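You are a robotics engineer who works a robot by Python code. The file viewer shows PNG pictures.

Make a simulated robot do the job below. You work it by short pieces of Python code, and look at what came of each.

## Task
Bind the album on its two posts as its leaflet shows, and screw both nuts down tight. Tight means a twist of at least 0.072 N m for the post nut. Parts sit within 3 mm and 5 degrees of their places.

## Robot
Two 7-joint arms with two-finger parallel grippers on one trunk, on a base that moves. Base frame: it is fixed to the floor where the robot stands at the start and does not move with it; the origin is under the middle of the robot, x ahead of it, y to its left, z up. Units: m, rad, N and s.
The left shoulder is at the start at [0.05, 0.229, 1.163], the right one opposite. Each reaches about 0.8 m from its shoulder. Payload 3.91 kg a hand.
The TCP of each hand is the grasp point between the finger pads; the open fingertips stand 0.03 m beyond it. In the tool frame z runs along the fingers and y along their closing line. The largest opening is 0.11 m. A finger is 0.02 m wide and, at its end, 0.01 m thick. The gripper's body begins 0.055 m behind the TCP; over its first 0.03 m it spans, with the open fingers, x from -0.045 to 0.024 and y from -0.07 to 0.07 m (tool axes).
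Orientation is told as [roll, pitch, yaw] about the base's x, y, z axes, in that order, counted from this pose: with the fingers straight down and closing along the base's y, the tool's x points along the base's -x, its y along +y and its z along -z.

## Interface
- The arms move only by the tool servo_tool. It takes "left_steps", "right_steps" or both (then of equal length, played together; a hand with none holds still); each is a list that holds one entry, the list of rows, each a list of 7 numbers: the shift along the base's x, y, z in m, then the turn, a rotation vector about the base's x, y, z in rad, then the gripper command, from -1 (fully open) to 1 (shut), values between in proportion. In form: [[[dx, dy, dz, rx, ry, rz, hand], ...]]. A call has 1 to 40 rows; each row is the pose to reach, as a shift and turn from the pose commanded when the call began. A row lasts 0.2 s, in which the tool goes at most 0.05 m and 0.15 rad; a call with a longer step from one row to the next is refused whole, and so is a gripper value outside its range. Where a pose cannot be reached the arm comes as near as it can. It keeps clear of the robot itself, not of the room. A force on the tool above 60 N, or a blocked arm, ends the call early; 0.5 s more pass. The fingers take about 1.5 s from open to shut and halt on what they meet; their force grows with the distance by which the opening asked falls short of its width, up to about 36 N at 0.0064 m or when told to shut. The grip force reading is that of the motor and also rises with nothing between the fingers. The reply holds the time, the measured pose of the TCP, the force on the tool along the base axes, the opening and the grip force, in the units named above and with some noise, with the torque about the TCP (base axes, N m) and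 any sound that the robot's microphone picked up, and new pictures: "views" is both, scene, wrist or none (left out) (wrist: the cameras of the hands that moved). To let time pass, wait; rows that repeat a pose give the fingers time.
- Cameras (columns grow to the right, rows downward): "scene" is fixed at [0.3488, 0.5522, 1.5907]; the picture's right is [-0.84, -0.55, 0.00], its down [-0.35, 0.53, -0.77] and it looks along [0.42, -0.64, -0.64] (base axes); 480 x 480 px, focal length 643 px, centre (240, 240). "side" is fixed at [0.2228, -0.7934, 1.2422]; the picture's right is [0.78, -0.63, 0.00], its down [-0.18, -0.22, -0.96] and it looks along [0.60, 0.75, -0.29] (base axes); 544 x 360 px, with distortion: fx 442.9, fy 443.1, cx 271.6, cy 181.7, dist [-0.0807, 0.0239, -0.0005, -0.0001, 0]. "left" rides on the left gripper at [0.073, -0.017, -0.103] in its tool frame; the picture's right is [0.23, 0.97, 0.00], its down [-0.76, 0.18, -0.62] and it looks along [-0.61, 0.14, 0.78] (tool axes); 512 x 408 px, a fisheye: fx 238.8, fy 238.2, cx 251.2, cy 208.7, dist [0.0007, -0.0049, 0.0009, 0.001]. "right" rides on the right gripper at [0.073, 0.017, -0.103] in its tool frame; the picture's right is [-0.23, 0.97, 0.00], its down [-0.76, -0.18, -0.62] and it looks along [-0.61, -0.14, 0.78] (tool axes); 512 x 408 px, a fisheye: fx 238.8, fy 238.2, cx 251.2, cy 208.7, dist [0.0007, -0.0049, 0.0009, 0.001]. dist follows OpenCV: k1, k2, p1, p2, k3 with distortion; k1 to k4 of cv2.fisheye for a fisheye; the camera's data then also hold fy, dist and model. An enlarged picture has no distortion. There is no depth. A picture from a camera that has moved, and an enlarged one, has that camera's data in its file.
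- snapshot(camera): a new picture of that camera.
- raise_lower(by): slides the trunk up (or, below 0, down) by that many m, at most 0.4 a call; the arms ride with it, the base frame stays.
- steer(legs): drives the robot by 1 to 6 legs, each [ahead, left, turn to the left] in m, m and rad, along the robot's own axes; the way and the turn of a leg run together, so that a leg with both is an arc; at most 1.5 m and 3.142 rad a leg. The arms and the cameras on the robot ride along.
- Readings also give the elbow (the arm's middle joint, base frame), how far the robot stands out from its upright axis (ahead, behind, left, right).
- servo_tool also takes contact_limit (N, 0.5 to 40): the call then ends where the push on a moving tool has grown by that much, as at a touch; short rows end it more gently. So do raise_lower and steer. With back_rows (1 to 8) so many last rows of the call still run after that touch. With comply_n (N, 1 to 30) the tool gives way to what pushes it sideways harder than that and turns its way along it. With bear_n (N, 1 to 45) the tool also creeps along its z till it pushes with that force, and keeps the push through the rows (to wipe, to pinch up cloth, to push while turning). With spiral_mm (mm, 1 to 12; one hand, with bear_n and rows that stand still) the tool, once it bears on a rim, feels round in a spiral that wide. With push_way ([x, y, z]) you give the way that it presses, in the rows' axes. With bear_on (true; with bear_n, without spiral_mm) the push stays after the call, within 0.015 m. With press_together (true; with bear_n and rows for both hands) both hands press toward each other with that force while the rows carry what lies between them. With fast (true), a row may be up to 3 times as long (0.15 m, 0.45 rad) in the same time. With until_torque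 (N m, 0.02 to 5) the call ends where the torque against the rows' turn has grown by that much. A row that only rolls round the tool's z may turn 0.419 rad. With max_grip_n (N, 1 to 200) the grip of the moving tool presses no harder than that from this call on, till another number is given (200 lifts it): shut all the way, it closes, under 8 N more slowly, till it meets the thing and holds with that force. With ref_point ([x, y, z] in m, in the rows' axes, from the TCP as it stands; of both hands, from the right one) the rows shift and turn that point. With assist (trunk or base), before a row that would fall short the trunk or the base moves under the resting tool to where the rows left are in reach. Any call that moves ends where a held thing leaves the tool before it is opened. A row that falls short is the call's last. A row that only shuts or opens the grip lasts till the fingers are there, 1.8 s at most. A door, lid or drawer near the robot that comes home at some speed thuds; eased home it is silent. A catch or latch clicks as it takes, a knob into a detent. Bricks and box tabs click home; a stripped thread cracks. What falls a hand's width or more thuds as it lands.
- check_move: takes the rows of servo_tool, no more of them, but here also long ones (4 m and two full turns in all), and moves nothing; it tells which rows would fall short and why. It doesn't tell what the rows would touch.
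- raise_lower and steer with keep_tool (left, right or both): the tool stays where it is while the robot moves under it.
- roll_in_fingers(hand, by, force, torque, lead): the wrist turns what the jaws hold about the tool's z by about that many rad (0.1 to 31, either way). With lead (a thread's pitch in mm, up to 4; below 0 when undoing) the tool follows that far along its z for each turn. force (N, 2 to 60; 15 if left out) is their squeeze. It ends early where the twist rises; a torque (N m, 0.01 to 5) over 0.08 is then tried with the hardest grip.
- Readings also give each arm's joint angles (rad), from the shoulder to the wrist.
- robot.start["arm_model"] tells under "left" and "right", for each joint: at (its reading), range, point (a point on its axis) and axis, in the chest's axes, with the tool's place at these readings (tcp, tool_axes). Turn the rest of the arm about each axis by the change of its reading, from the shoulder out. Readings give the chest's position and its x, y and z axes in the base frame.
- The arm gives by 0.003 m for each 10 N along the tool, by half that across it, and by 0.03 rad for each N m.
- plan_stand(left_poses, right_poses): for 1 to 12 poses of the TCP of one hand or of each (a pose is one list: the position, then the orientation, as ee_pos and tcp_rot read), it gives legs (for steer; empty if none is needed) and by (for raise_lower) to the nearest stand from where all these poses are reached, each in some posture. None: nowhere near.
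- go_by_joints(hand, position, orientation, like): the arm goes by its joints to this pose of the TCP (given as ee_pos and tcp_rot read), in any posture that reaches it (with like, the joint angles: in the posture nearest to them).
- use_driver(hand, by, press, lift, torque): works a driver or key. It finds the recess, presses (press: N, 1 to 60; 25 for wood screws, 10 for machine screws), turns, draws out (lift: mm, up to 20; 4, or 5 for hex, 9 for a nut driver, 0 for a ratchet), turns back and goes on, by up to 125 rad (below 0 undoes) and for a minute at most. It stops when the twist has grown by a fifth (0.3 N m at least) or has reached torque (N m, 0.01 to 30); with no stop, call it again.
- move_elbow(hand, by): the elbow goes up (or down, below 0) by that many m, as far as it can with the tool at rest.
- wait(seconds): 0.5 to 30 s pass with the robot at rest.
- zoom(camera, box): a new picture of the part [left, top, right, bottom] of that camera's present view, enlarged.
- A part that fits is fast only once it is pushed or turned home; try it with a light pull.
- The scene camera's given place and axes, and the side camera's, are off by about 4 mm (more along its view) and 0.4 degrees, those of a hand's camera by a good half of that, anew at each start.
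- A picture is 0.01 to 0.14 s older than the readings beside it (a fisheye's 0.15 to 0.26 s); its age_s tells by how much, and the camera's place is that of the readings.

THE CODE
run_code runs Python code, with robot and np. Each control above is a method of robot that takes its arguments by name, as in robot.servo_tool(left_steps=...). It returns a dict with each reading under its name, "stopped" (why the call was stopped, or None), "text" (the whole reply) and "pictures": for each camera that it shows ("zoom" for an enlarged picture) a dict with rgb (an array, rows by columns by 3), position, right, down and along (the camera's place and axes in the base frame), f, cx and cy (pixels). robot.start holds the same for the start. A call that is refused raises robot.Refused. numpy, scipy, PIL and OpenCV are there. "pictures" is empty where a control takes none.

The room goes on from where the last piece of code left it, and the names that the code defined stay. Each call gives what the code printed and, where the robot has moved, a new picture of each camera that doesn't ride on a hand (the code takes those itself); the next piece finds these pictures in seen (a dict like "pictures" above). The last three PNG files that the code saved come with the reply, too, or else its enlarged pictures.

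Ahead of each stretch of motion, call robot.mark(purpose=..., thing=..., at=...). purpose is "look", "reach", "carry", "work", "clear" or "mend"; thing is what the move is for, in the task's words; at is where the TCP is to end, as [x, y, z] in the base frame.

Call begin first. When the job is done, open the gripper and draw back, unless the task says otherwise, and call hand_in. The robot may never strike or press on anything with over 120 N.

Request:
begin()

```text
The code runs in /workdir/runs/start0.
time: 0.0
left_ee_pos: [0.3874, 0.1554, 1.0845]
left_tcp_rot: [0.0, -0.001, 0.002]
left_ft_force: [-0.3, 0.5, 0.2]
left_wrist_torque: [0.02, 0.02, 0.01]
left_grip_width: 0.1099
left_grip_force: 0.1
left_joint angles: [1.923, 0.773, -1.609, 2.004, -1.253, 1.655, -1.901]
left_elbow: [0.2719, 0.4317, 1.2433]
right_ee_pos: [0.3206, -0.1456, 1.0548]
right_tcp_rot: [0.0, 0.0, 0.0]
right_ft_force: [-0.9, 0.0, -0.5]
right_wrist_torque: [0.02, 0.01, -0.01]
right_grip_width: 0.11
right_grip_force: 0.1
right_joint angles: [1.384, 0.723, -1.054, 2.265, -1.422, 1.96, -1.604]
right_elbow: [0.2936, -0.4217, 1.1276]
trunk travel left (down, up): [-0.383, 0.12]
robot x, y, heading: [0.001, 0.0043, -0.004]
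stands out: [0.432, 0.295, 0.491, 0.49]
chest position: [0.0002, -0.0011, 1.1638]
chest axes: [[1.0, 0.0, 0.0], [0.0, 1.0, 0.0], [0.0, 0.0, 1.0]]
at 0 s; pictures: scene, side
```

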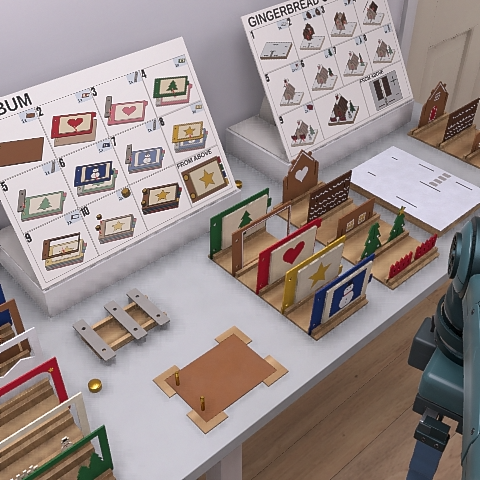

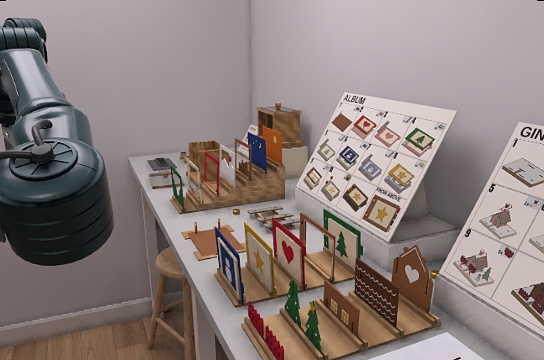

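```python
from PIL import Image
import cv2
def save(p,name,scale=1):
    im=Image.fromarray(np.asarray(p['rgb']).astype(np.uint8))
    if scale!=1: im=im.resize((int(im.width*scale),int(im.height*scale)),Image.LANCZOS)
    im.save(name)
print(robot.start.keys())
print({k:(v if k!='rgb' else v.shape) for k,v in robot.start['pictures']['scene'].items()})
r=robot.zoom(camera='scene',box=[0,40,250,290]); save(r['pictures']['zoom'],'a.png')
print(r['text']); print({k:(v if k!='rgb' else v.shape) for k,v in r['pictures']['zoom'].items()})
r=robot.zoom(camera='side',box=[290,80,465,250]); save(r['pictures']['zoom'],'b.png')
print(robot.start['arm_model'])
```

```text
dict_keys(['stopped', 'text', 'time', 'left_ee_pos', 'left_tcp_rot', 'left_ft_force', 'left_wrist_torque', 'left_grip_width', 'left_grip_force', 'left_joint angles', 'left_elbow', 'right_ee_pos', 'right_tcp_rot', 'right_ft_force', 'right_wrist_torque', 'right_grip_width', 'right_grip_force', 'right_joint angles', 'right_elbow', 'trunk travel left (down, up)', 'robot x, y, heading', 'stands out', 'chest position', 'chest axes', 'pictures', 'arm_model'])
{'position': array([0.3488, 0.5522, 1.5907]), 'right': array([-0.8365, -0.548 ,  0.    ]), 'down': array([-0.3499,  0.534 , -0.7697]), 'along': array([ 0.4218, -0.6438, -0.6384]), 'f': 643.1, 'cx': 240.0, 'cy': 240.0, 'age_s': 0.027, 'rgb': (480, 480, 3)}
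1.92 times; it has an f, cx and cy of its own
{'position': array([0.3488, 0.5522, 1.5907]), 'right': array([-0.8365, -0.548 ,  0.    ]), 'down': array([-0.3499,  0.534 , -0.7697]), 'along': array([ 0.4218, -0.6438, -0.6384]), 'f': 1234.8, 'cx': 460.8, 'cy': 384.0, 'age_s': 0.027, 'rgb': (480, 480, 3)}
{'left': {'at': [1.92405, 0.77301, -1.6085, 2.00364, -1.25402, 1.65387, -1.90101], 'range': [[-1.15192, 2.96706], [-0.40143, 2.56563], [-2.56563, 2.56563], [0.03491, 2.51327], [-2.86234, 2.86234], [-2.00713, 2.00713], [-3.00197, 3.00197]], 'point': [[0.05, 0.1646, 0.0], [0.05, 0.229, 0.0], [0.1125, 0.2939, 0.023], [0.2716, 0.4312, 0.0809], [0.3205, 0.3474, 0.0951], [0.3867, 0.1552, 0.1121], [0.3867, 0.1552, 0.0571]], 'axis': [[0.0, -1.0, 0.0], [-0.3459, 0.0, 0.9383], [-0.6716, -0.6983, -0.2476], [0.321, 0.027, -0.9467], [-0.3245, 0.9422, -0.0832], [0.9455, 0.3257, 0.0007], [-0.0008, 0.0, 1.0]], 'slides': [False, False, False, False, False, False, False], 'tcp': [0.3869, 0.1552, -0.0779], 'tool_axes': [[-1.0, -0.0015, -0.0008], [-0.0015, 1.0, 0.0], [0.0008, 0.0, -1.0]]}, 'right': {'at': [1.38492, 0.72239, -1.05418, 2.26561, -1.42262, 1.9607, -1.60483], 'range': [[-1.15192, 2.96706], [-0.40143, 2.56563], [-2.56563, 2.56563], [0.03491, 2.51327], [-2.86234, 2.86234], [-2.00713, 2.00713], [-3.00197, 3.00197]], 'point': [[0.05, -0.1646, 0.0], [0.05, -0.229, 0.0], [0.1186, -0.2905, -0.0129], [0.2917, -0.4209, -0.0354], [0.3145, -0.334, 0.0038], [0.3211, -0.1454, 0.0813], [0.321, -0.1454, 0.0263]], 'axis': [[0.0, -1.0, 0.0], [-0.1849, 0.0, -0.9828], [0.7373, -0.6612, -0.1387], [-0.1603, -0.3706, 0.9149], [0.0321, 0.9244, 0.3801], [-0.9994, 0.0346, 0.0003], [-0.0003, 0.0001, -1.0]], 'slides': [False, False, False, False, False, False, False], 'tcp': [0.321, -0.1454, -0.1087], 'tool_axes':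 [[-1.0, 0.0007, 0.0003], [0.0007, 1.0, 0.0001], [-0.0003, 0.0001, -1.0]]}}
at 0 s; pictures: a.png, b.png
```

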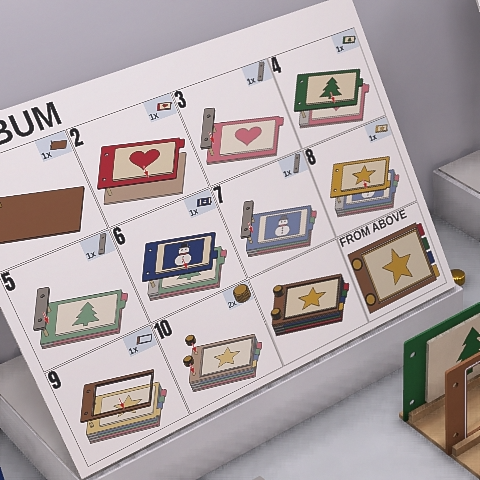

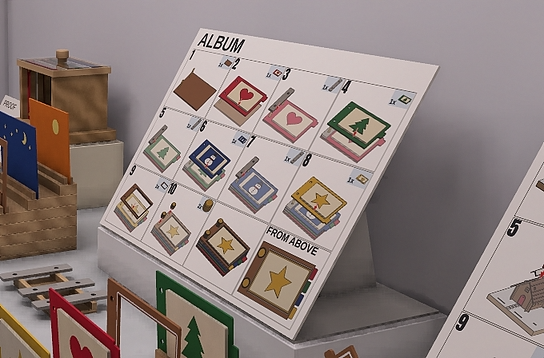

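```python
def Z(cam,box,name=None,scale=1):
    r=robot.zoom(camera=cam,box=box); p=r['pictures']['zoom']
    if name: save(p,name,scale)
    return p
def tile(ps,name,cols=2):
    ims=[np.asarray(p['rgb'] if isinstance(p,dict) else p).astype(np.uint8) for p in ps]
    h=max(i.shape[0] for i in ims); w=max(i.shape[1] for i in ims)
    rows=(len(ims)+cols-1)//cols
    out=np.zeros((h*rows,w*cols,3),np.uint8)
    for k,i in enumerate(ims):
        out[(k//cols)*h:(k//cols)*h+i.shape[0],(k%cols)*w:(k%cols)*w+i.shape[1]]=i
    Image.fromarray(out).save(name)
tile([Z('scene',b) for b in [[30,85,110,165],[85,70,165,150],[130,50,210,130],[0,165,80,245]]],'a.png')
tile([Z('scene',b) for b in [[55,130,135,210],[105,115,185,195],[150,95,230,175],[20,210,100,290]]],'b.png')
tile([Z('scene',b) for b in [[75,180,155,260],[120,155,200,235],[165,135,245,215],[0,100,80,180]]],'c.png')
```

```text
at 0 s; pictures: a.png, b.png, c.png
```

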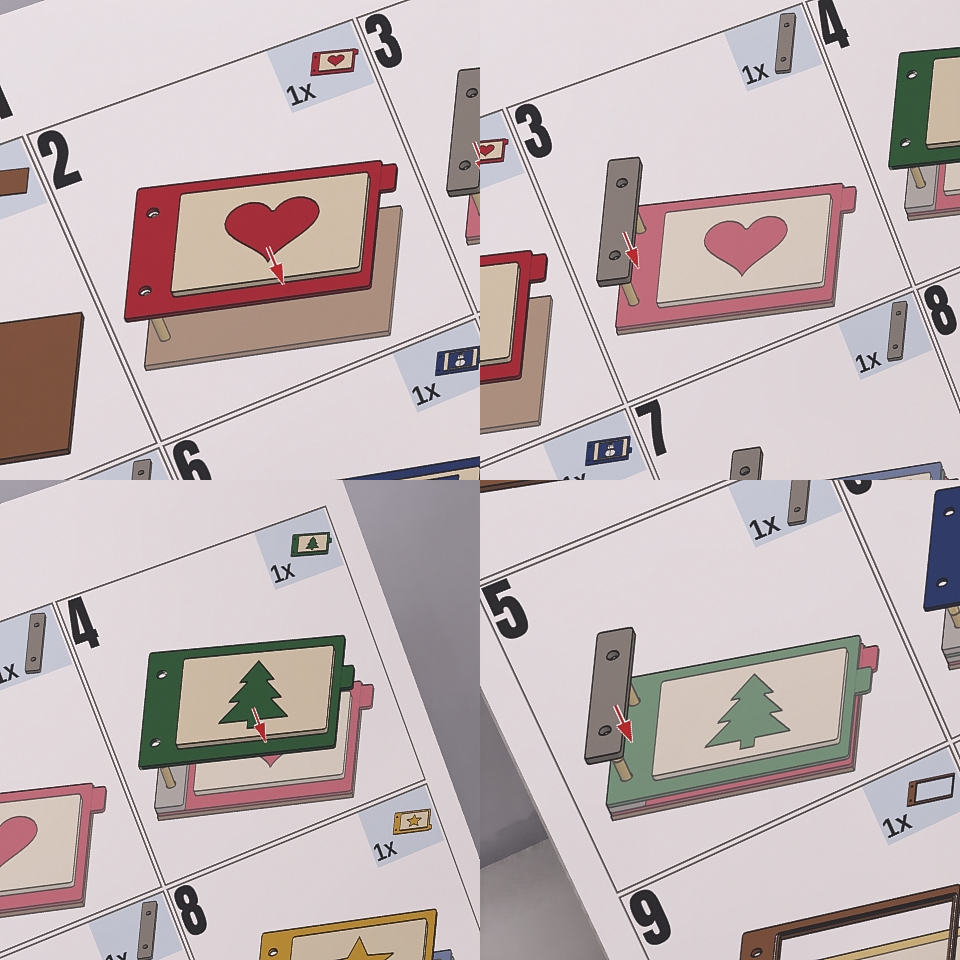

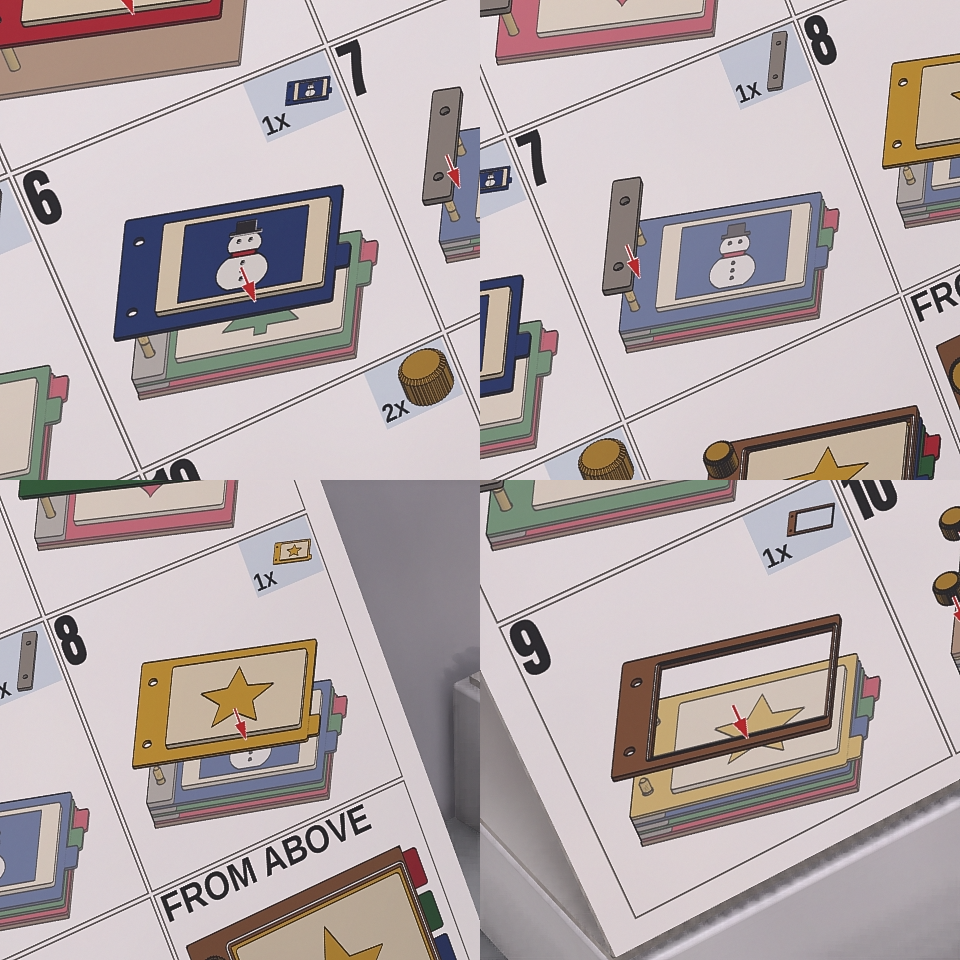

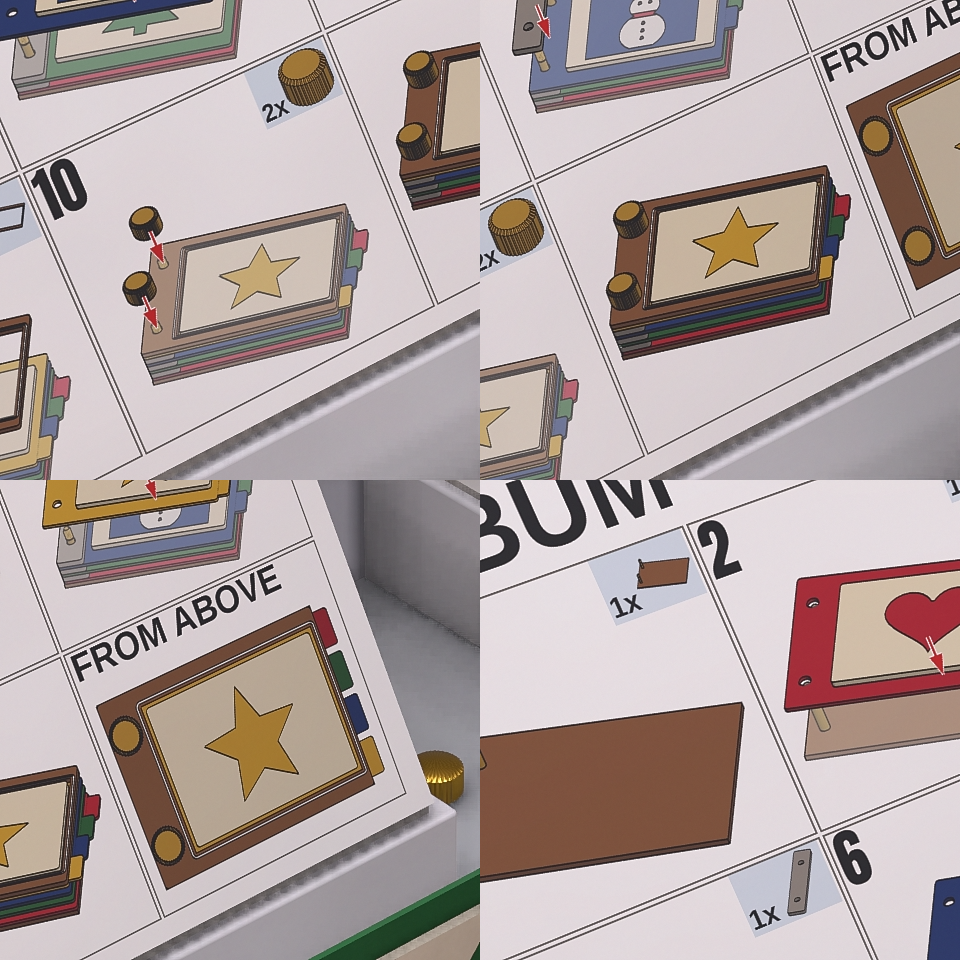

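```python
Z('scene',[195,170,385,360],'a.png',2)
Z('scene',[60,240,300,480],'b.png',2)
Z('side',[170,180,390,325],'c.png',2)
```

```text
at 0 s; pictures: a.png, b.png, c.png
```

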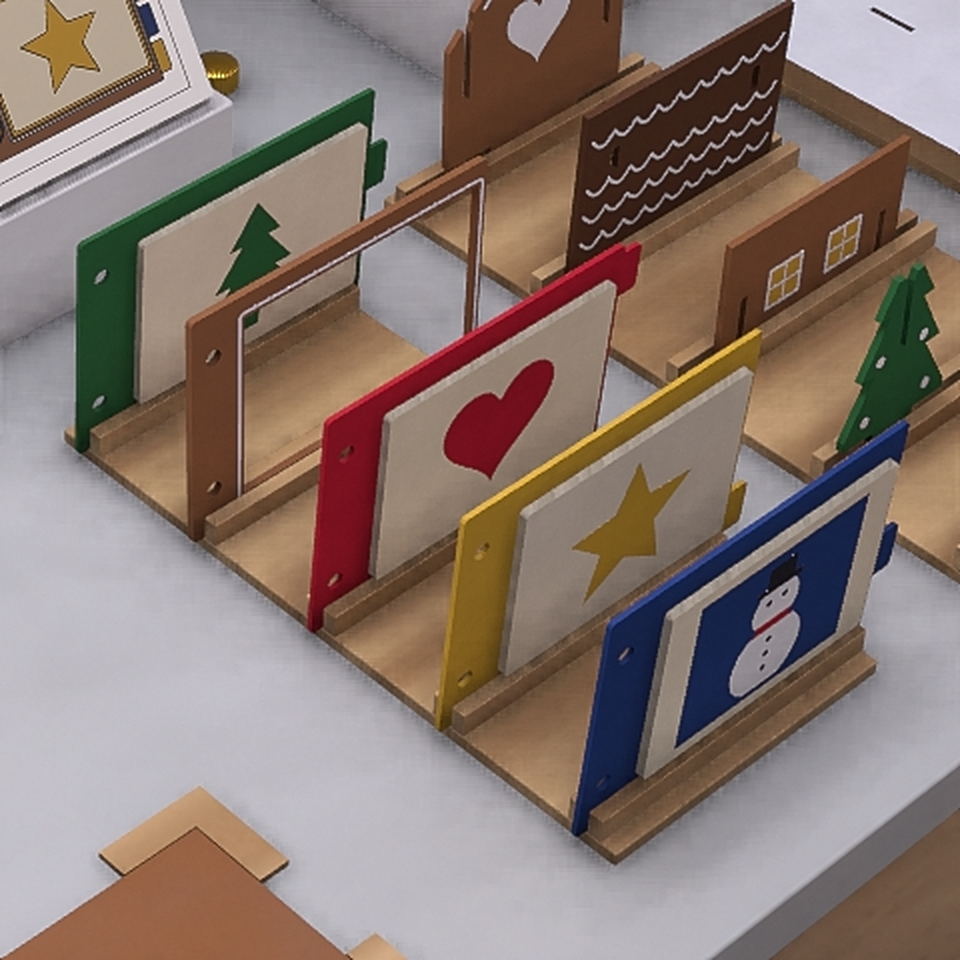

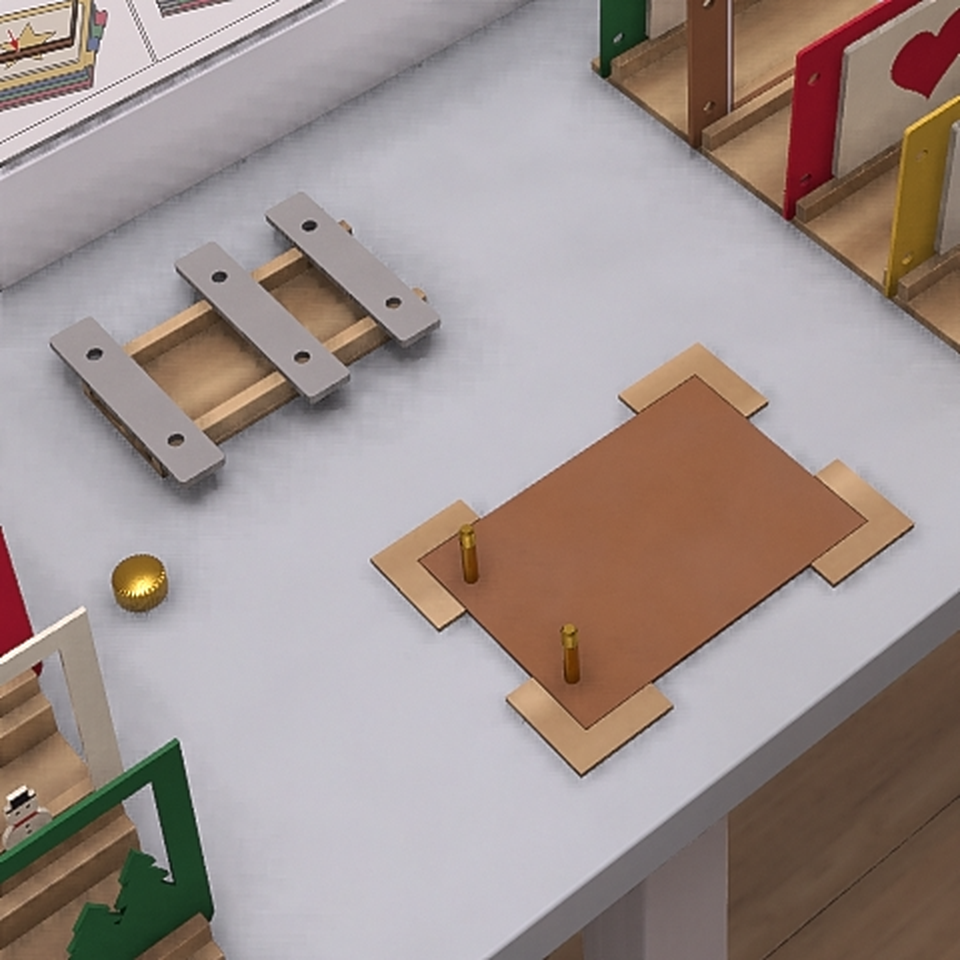

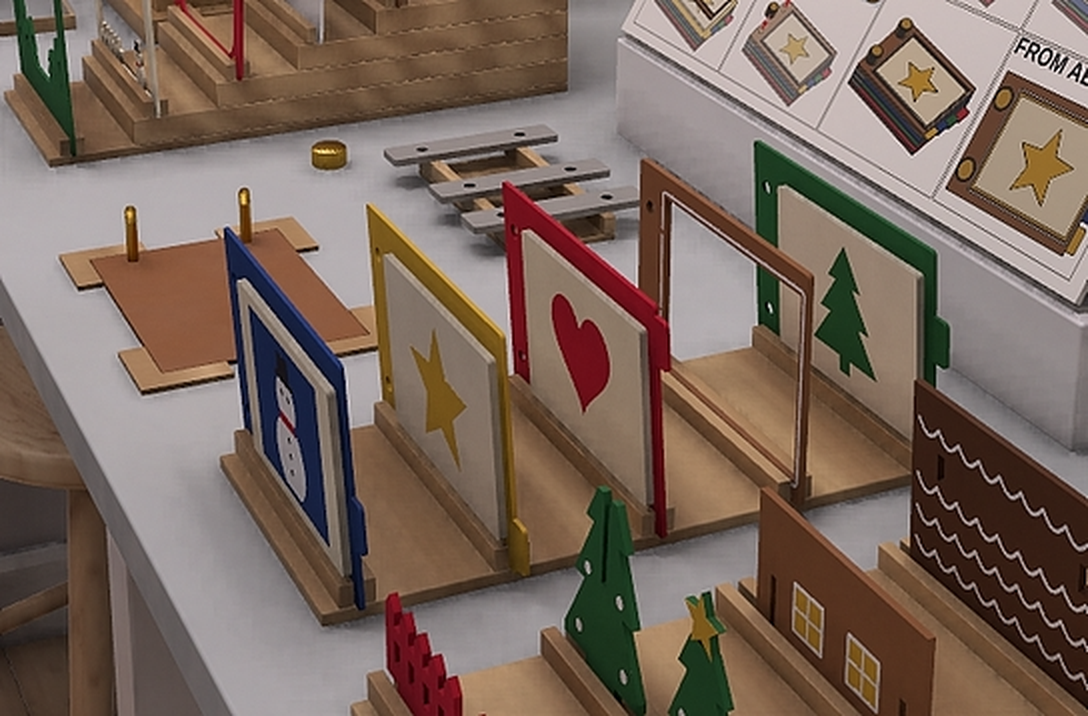

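```python
def ray(p,u,v):
    d=np.array(p['along'])+np.array(p['right'])*(u-p['cx'])/p['f']+np.array(p['down'])*(v-p['cy'])/p.get('fy',p['f'])
    return np.array(p['position'],float),d/np.linalg.norm(d)
def tri(*obs):
    A=np.zeros((3,3));b=np.zeros(3);R=[]
    for p,u,v in obs:
        o,d=ray(p,u,v);M=np.eye(3)-np.outer(d,d);A+=M;b+=M@o;R.append((o,M))
    X=np.linalg.solve(A,b)
    return X,[float(np.linalg.norm(M@(X-o))) for o,M in R]
def onz(p,u,v,z):
    o,d=ray(p,u,v);return o+d*(z-o[2])/d[2]
def proj(p,X):
    d=np.array(X)-p['position'];z=d@p['along']
    return np.array([p['cx']+p['f']*(d@p['right'])/z,p['cy']+p.get('fy',p['f'])*(d@p['down'])/z])
np.set_printoptions(precision=4,suppress=True)
S1=Z('scene',[150,355,230,435],'a.png',2)
D1=Z('side',[177,210,267,270],'b.png',2)
S2=Z('scene',[212,320,292,400],'c.png',2)
print({k:(v if k!='rgb' else v.shape) for k,v in D1.items()})
```

```text
{'position': array([ 0.2228, -0.7934,  1.2422]), 'right': array([ 0.7801, -0.6257,  0.    ]), 'down': array([-0.1803, -0.2247, -0.9576]), 'along': array([ 0.5992,  0.747 , -0.2881]), 'f': 2618.4, 'cx': 567.1, 'cy': -167.4, 'age_s': 0.014, 'rgb': (358, 544, 3)}
at 0 s; pictures: a.png, b.png, c.png
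```

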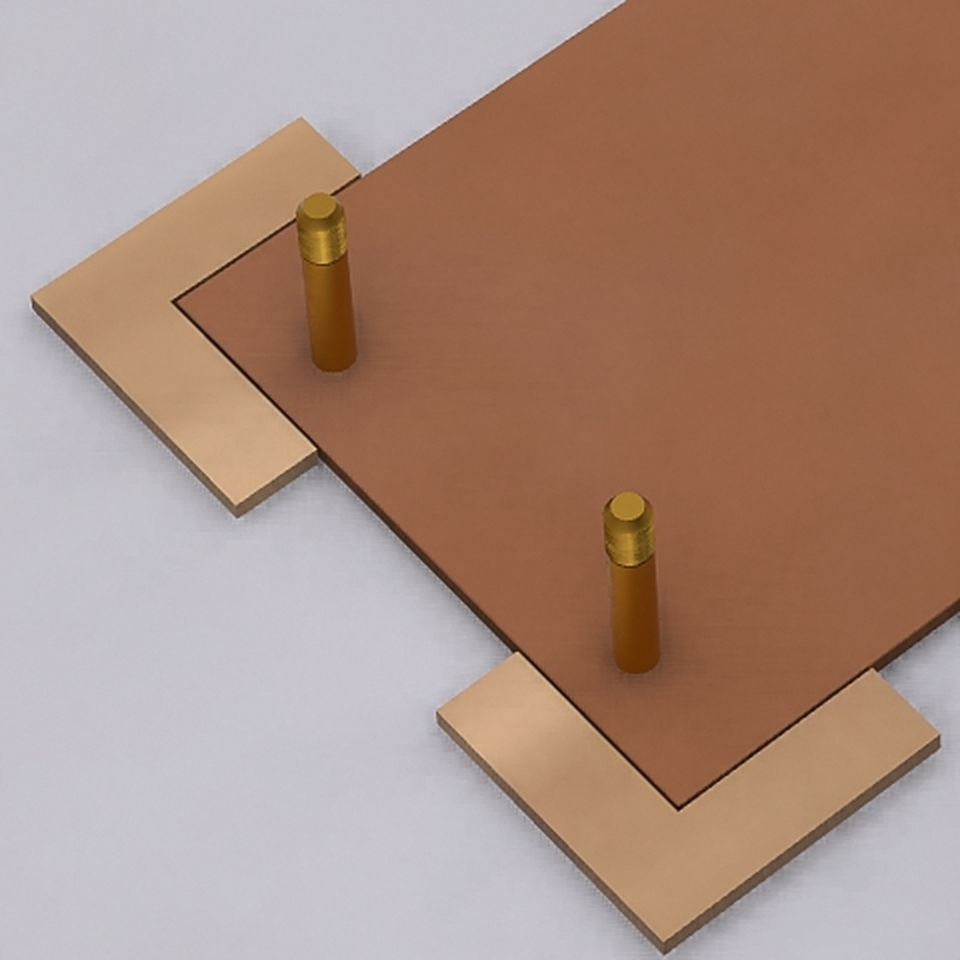

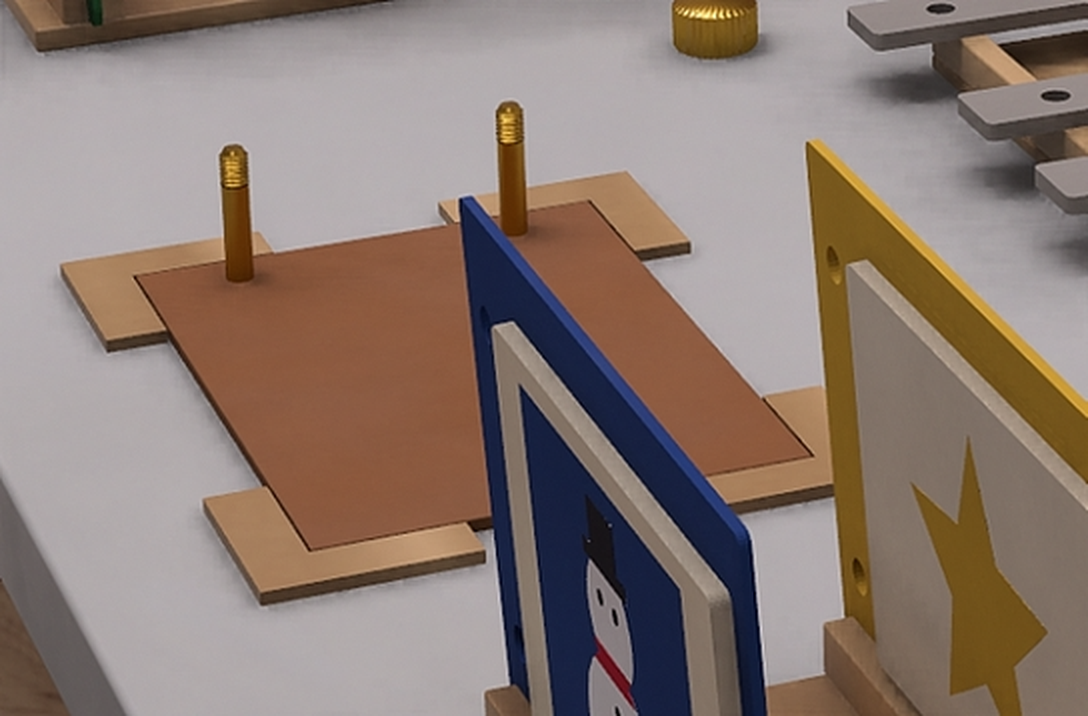

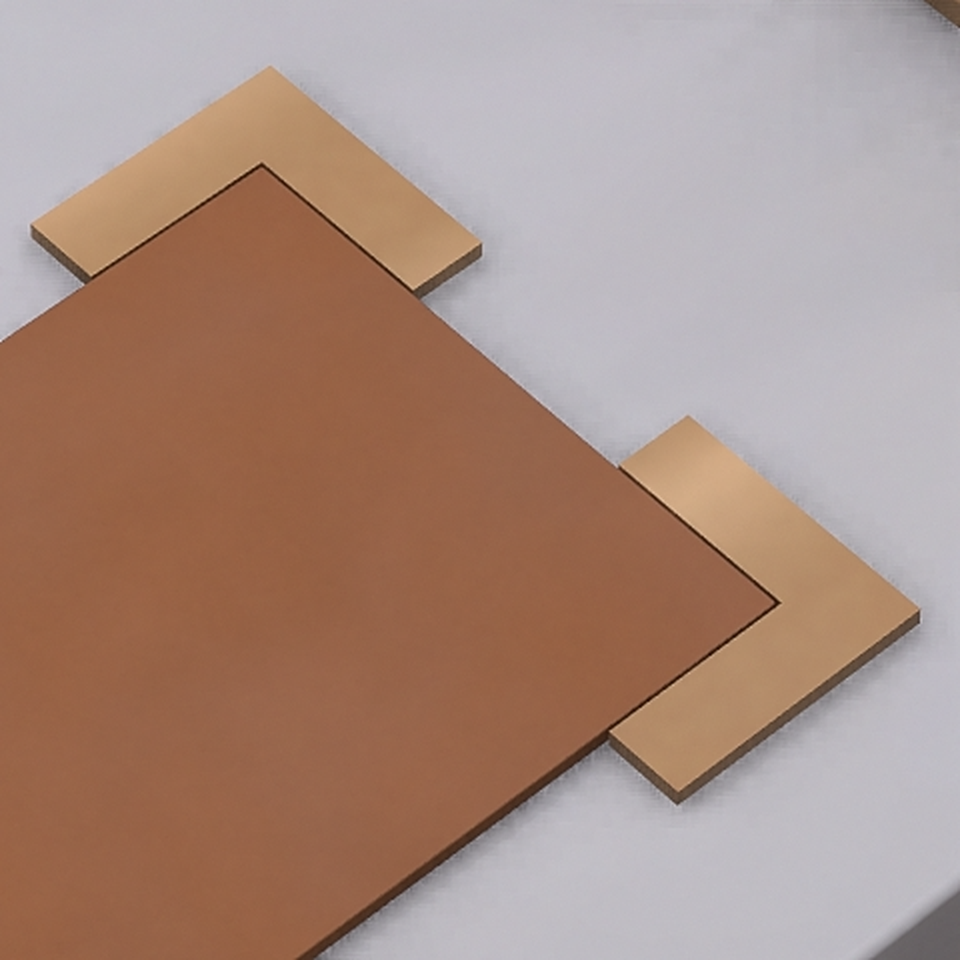

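```python
def H(p,u,v,s=2): return (p,u/s,v/s)
pts={
'postFar':(H(S1,319,206),H(D1,509,103)),
'postNear':(H(S1,628,506),H(D1,233,147)),
'cFL':(H(S1,175,302),H(D1,589,201)),
'cNL':(H(S1,679,806),H(D1,136,276)),
'cFR':(H(S2,262,166),H(D1,811,456)),
'cNR':(H(S2,777,603),H(D1,310,550)),
'jFL':(H(S1,31,297),H(D1,626,171)),
'jNL':(H(S1,665,943),H(D1,61,264)),
'jNR':(H(S2,920,611),H(D1,261,593)),
}
W={}
for k,o in pts.items():
    W[k],e=tri(*o);print(k,W[k],np.round(e,4))
for a,b in [('postFar','postNear'),('cFL','cNL'),('cFR','cNR'),('cFL','cFR'),('cNL','cNR')]:
    d=W[a]-W[b];print(a,b,d,np.linalg.norm(d),np.degrees(np.arctan2(d[1],d[0])))
S3=Z('scene',[200,180,310,290],'a.png',2)
S4=Z('scene',[250,215,380,345],'b.png',2)
D2=Z('side',[207,205,367,310],'c.png',2)
```

```text
postFar [0.7629 0.0944 0.8338] [0.003 0.003]
postNear [0.7052 0.1097 0.8335] [0.0032 0.0032]
cFL [0.7848 0.0988 0.8044] [0.003 0.003]
cNL [0.6887 0.1244 0.8041] [0.0034 0.0034]
cFR [ 0.748  -0.0362  0.8051] [0.0026 0.0026]
cNR [ 0.652  -0.0105  0.8049] [0.0032 0.0032]
jFL [0.8005 0.1081 0.8043] [0.0029 0.0029]
jNL [0.6795 0.1404 0.8038] [0.0036 0.0036]
jNR [ 0.6363 -0.0197  0.8046] [0.0034 0.0034]
postFar postNear [ 0.0577 -0.0153  0.0003] 0.05968351611313397 -14.85106594138974
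cFL cNL [ 0.0961 -0.0256  0.0002] 0.0994271319932845 -14.905526993541672
cFR cNR [ 0.0959 -0.0257  0.0003] 0.09932072302786248 -14.980695024148162
cFL cFR [ 0.0368  0.135  -0.0008] 0.1398988554085976 74.74702985476732
cNL cNR [ 0.0367  0.1349 -0.0007] 0.13976766161242585 74.79041935234076
at 0 s; pictures: a.png, b.png, c.png
```

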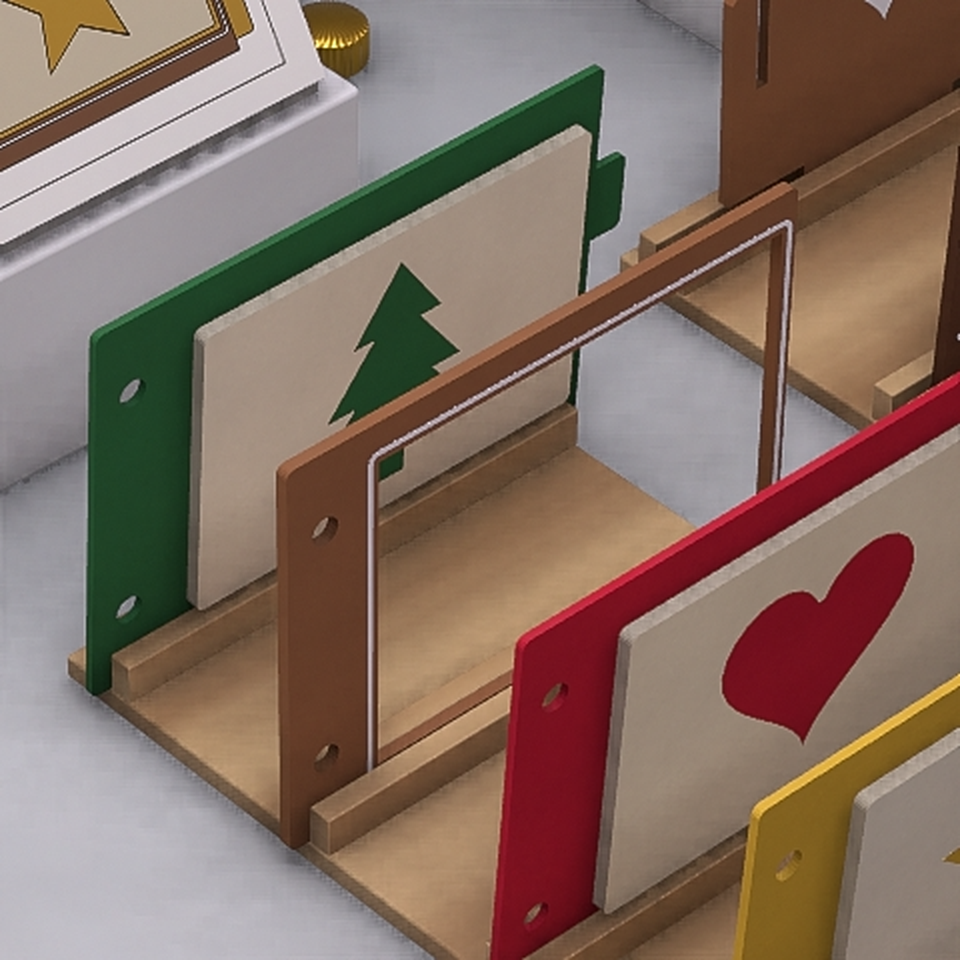

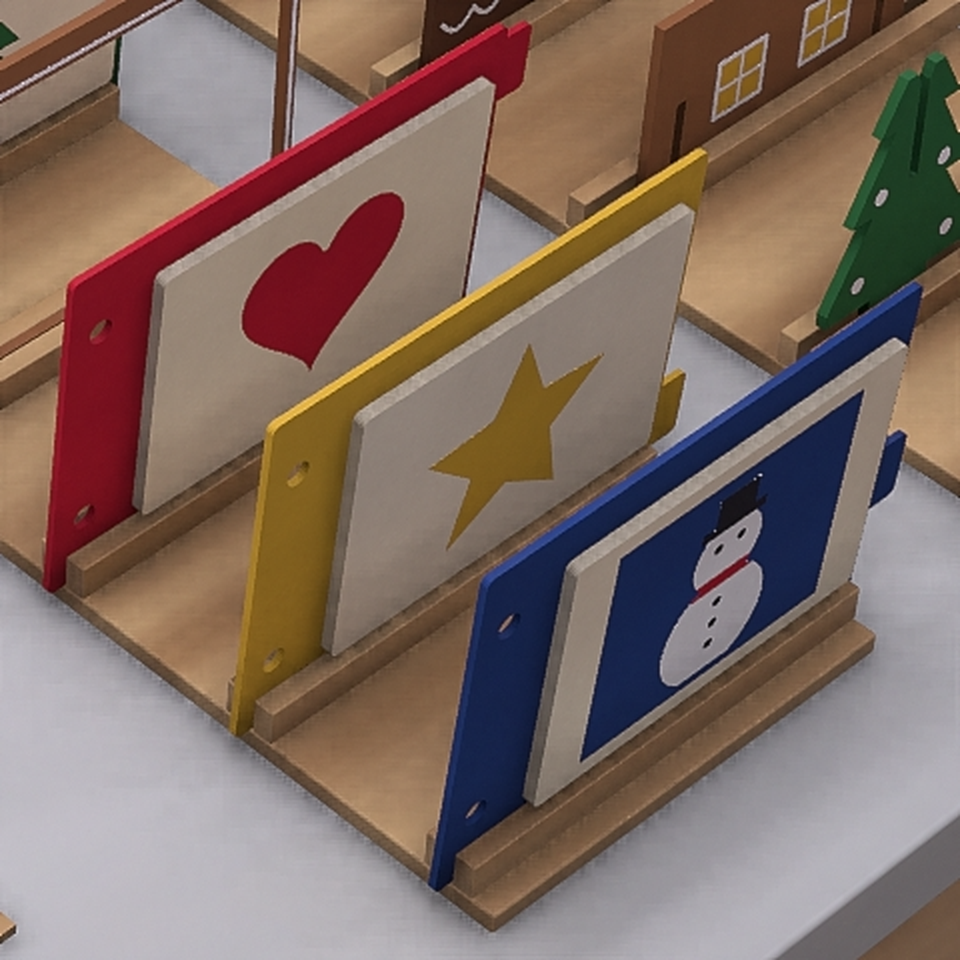

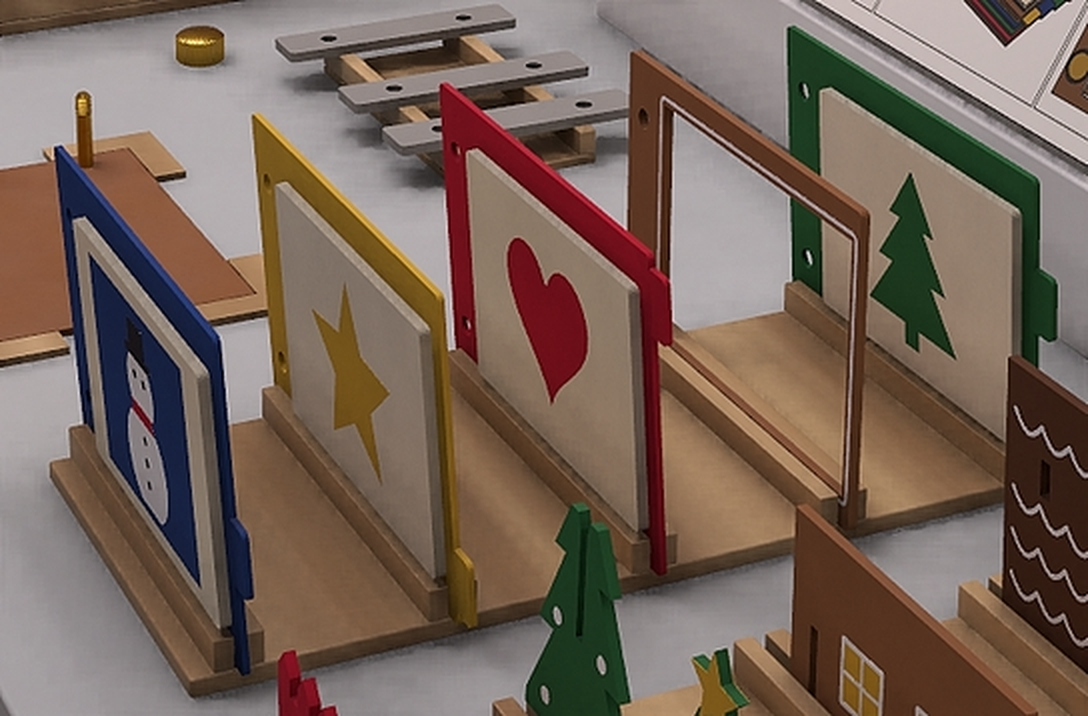

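```python
pts.update({
'gTL':(H(S3,94,336),H(D2,791,27)),
'gTR':(H(S3,599,67),H(D2,1036,178)),
'cTL':(H(S3,283,468),H(D2,635,49)),
'cTR':(H(S3,791,185),H(D2,864,207)),
'rTL':(H(S4,71,281),H(D2,444,84)),
'rTR':(H(S4,505,26),H(D2,651,251)),
'yTL':(H(S4,271,423),H(D2,256,113)),
'yTR':(H(S4,703,151),H(D2,440,294)),
'bTL':(H(S4,486,579),H(D2,59,146)),
'bTR':(H(S4,918,284),H(D2,216,337)),
'gH1':(H(S3,133,391),H(D2,804,91)),
'gH2':(H(S3,129,607),H(D2,807,257)),
'rH1':(H(S4,100,331),H(D2,456,150)),
'rH2':(H(S4,84,516),H(D2,467,324)),
'yH1':(H(S4,298,473),H(D2,268,183)),
'yH2':(H(S4,274,659),H(D2,283,361)),
'cH1':(H(S3,325,529),H(D2,643,117)),
'rackNL':(H(S4,493,918),H(D2,50,463)),
'rackNR':(H(S4,875,636),H(D2,190,682)),
})
for k,o in pts.items():
    W[k],e=tri(*o);print(k,W[k],np.round(e,4))
for c in 'gcryb':
    d=W[c+'TL']-W[c+'TR'];print(c,d,np.linalg.norm(d),np.degrees(np.arctan2(d[1],d[0])))
S5=Z('scene',[65,283,180,398],'a.png',2)
D3=Z('side',[222,185,312,245],'b.png',2)
S6=Z('scene',[200,145,280,225]); D4=Z('side',[390,240,480,300])
tile([S6,D4],'c.png')
```

```text
postFar [0.7629 0.0944 0.8338] [0.003 0.003]
postNear [0.7052 0.1097 0.8335] [0.0032 0.0032]
cFL [0.7848 0.0988 0.8044] [0.003 0.003]
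cNL [0.6887 0.1244 0.8041] [0.0034 0.0034]
cFR [ 0.748  -0.0362  0.8051] [0.0026 0.0026]
cNR [ 0.652  -0.0105  0.8049] [0.0032 0.0032]
jFL [0.8005 0.1081 0.8043] [0.0029 0.0029]
jNL [0.6795 0.1404 0.8038] [0.0036 0.0036]
jNR [ 0.6363 -0.0197  0.8046] [0.0034 0.0034]
gTL [ 0.8761 -0.1592  0.9075] [0.0013 0.0013]
gTR [ 0.8394 -0.2921  0.9089] [0.0014 0.0014]
cTL [ 0.8213 -0.1445  0.9083] [0.0016 0.0016]
cTR [ 0.7847 -0.2774  0.9096] [0.0019 0.0019]
rTL [ 0.7572 -0.1281  0.9073] [0.0016 0.0016]
rTR [ 0.7202 -0.2609  0.9088] [0.0023 0.0023]
yTL [ 0.6975 -0.1122  0.9075] [0.002 0.002]
yTR [ 0.6611 -0.245   0.9081] [0.0022 0.0022]
bTL [ 0.6379 -0.0963  0.9069] [0.0027 0.0027]
bTR [ 0.6015 -0.2292  0.908 ] [0.0026 0.0026]
gH1 [ 0.8737 -0.1683  0.8887] [0.0014 0.0014]
gH2 [ 0.8771 -0.1689  0.8296] [0.0017 0.0017]
rH1 [ 0.7547 -0.1364  0.8884] [0.0022 0.0022]
rH2 [ 0.7582 -0.1372  0.8291] [0.0025 0.0025]
yH1 [ 0.695  -0.1207  0.8881] [0.0024 0.0024]
yH2 [ 0.6985 -0.1214  0.8288] [0.0027 0.0027]
cH1 [ 0.8173 -0.153   0.889 ] [0.0016 0.0016]
rackNL [ 0.6291 -0.0977  0.8077] [0.0032 0.0032]
rackNR [ 0.5952 -0.2221  0.8085] [0.003 0.003]
g [ 0.0367  0.1329 -0.0014] 0.13790497843097496 74.57259722931984
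c [ 0.0366  0.1328 -0.0013] 0.13779315271693968 74.60424462161171
r [ 0.037   0.1328 -0.0015] 0.13786038423423636 74.43767500257121
y [ 0.0364  0.1328 -0.0006] 0.13769977023876756 74.66001512931777
b [ 0.0364  0.1329 -0.0011] 0.1378045082783415 74.66899126588734
at 0 s; pictures: a.png, b.png, c.png
```

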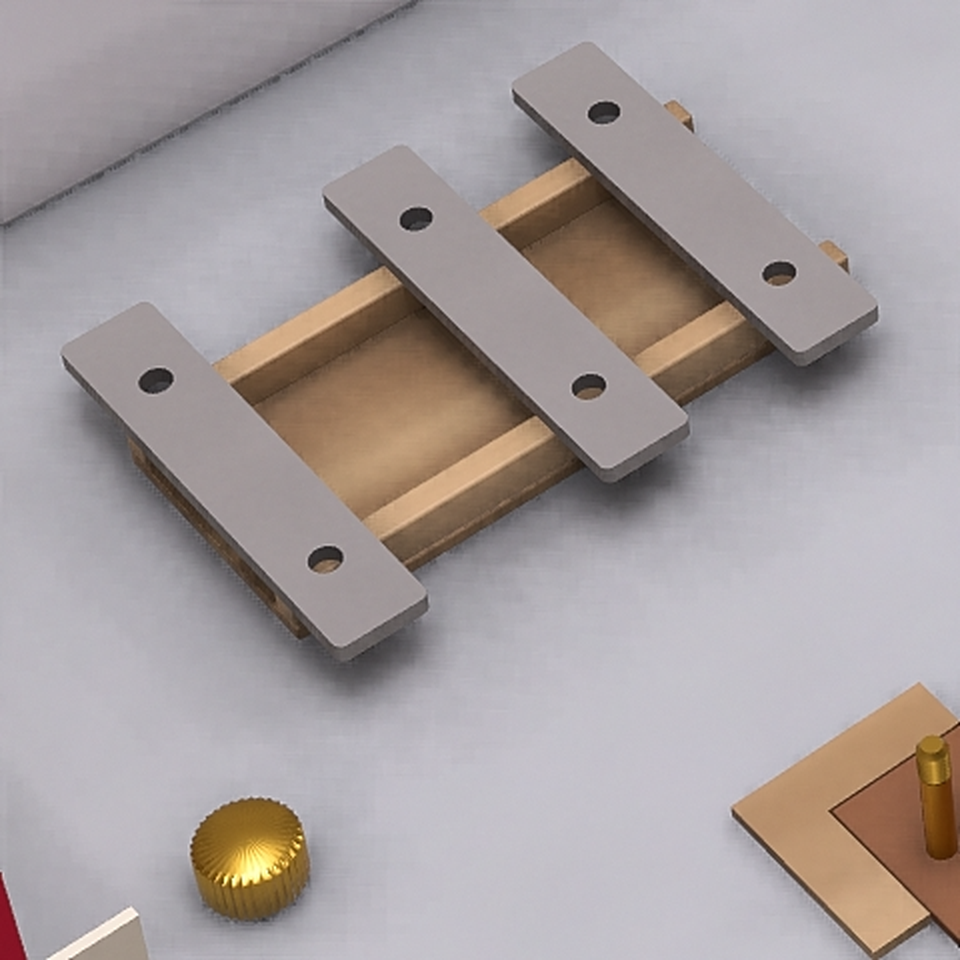

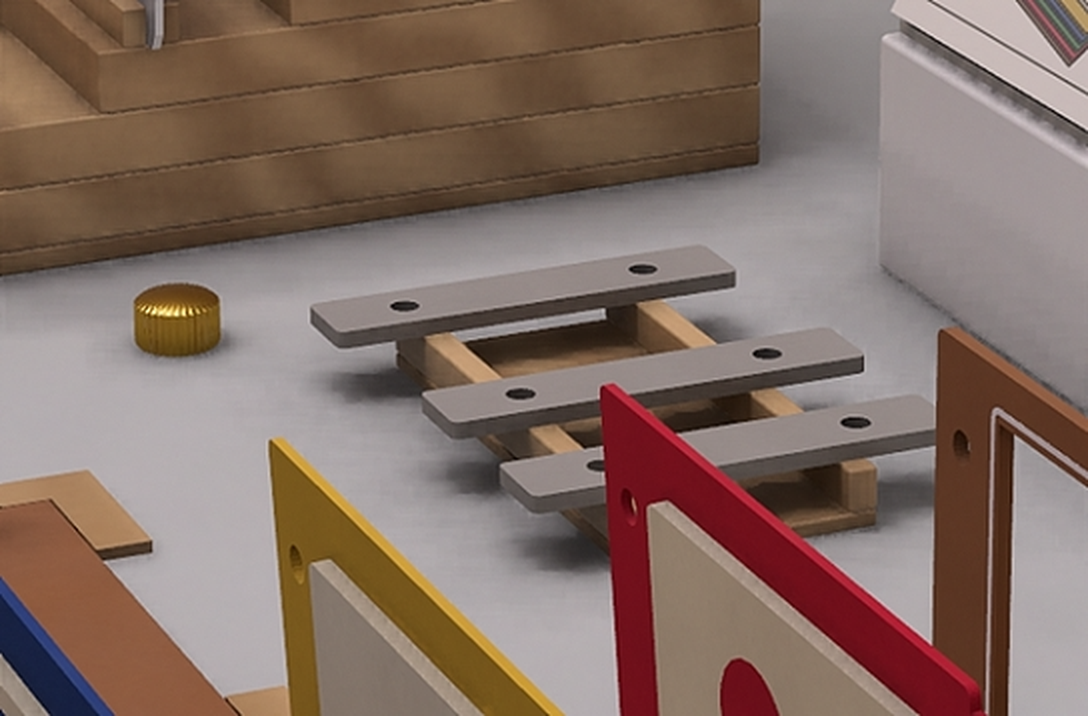

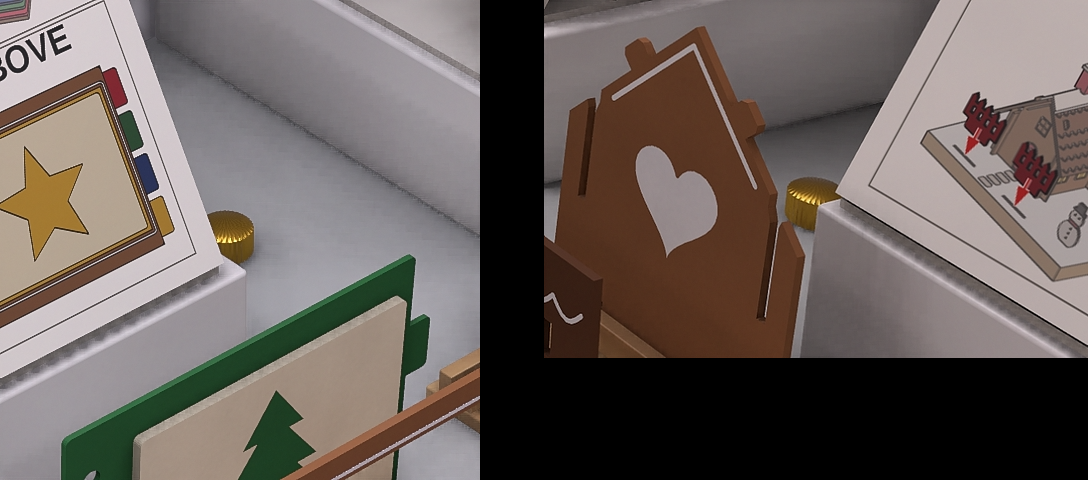

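```python
new={
's1F':(H(S5,156,380),H(D3,643,269)),
's1N':(H(S5,326,559),H(D3,404,306)),
's2F':(H(S5,416,218),H(D3,767,353)),
's2N':(H(S5,589,386),H(D3,520,394)),
's3F':(H(S5,604,112),H(D3,855,423)),
's3N':(H(S5,779,273),H(D3,601,465)),
'nut1':(H(S5,250,838),H(D3,177,296)),
'nut2':((S6,230,224),(D4,812,187)),
}
pts.update(new)
for k,o in new.items():
    W[k],e=tri(*o);print(k,W[k],np.round(e,4))
for c in '123':
    d=W['s'+c+'F']-W['s'+c+'N'];print(c,d,np.linalg.norm(d),np.degrees(np.arctan2(d[1],d[0])))
SA=Z('scene',[0,0,480,480],'a.png',2); DA=Z('side',[0,0,544,360],'b.png',2.5)
print({k:(v if k!='rgb' else v.shape) for k,v in DA.items()})
```

```text
s1F [0.949  0.0981 0.8199] [0.0023 0.0023]
s1N [0.8911 0.1135 0.8198] [0.0025 0.0025]
s2F [0.9357 0.0382 0.8204] [0.0022 0.0022]
s2N [0.878  0.0535 0.82  ] [0.0023 0.0023]
s3F [ 0.9236 -0.0052  0.8204] [0.002 0.002]
s3N [0.8659 0.0103 0.8203] [0.0023 0.0023]
nut1 [0.8635 0.1655 0.8132] [0.0031 0.0031]
nut2 [ 1.0541 -0.4941  0.7884] [0.0563 0.0563]
1 [ 0.0578 -0.0154  0.0002] 0.05985689266989869 -14.91530062254077
2 [ 0.0577 -0.0153  0.0003] 0.05973133985987914 -14.88891139310771
3 [ 0.0577 -0.0155  0.0001] 0.05975910668254037 -15.023737313551637
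{'position': array([ 0.2228, -0.7934,  1.2422]), 'right': array([ 0.7801, -0.6257,  0.    ]), 'down': array([-0.1803, -0.2247, -0.9576]), 'along': array([ 0.5992,  0.747 , -0.2881]), 'f': 424.0, 'cx': 271.4, 'cy': 180.5, 'age_s': 0.014, 'rgb': (358, 544, 3)}
at 0 s; pictures: a.png, b.png
```

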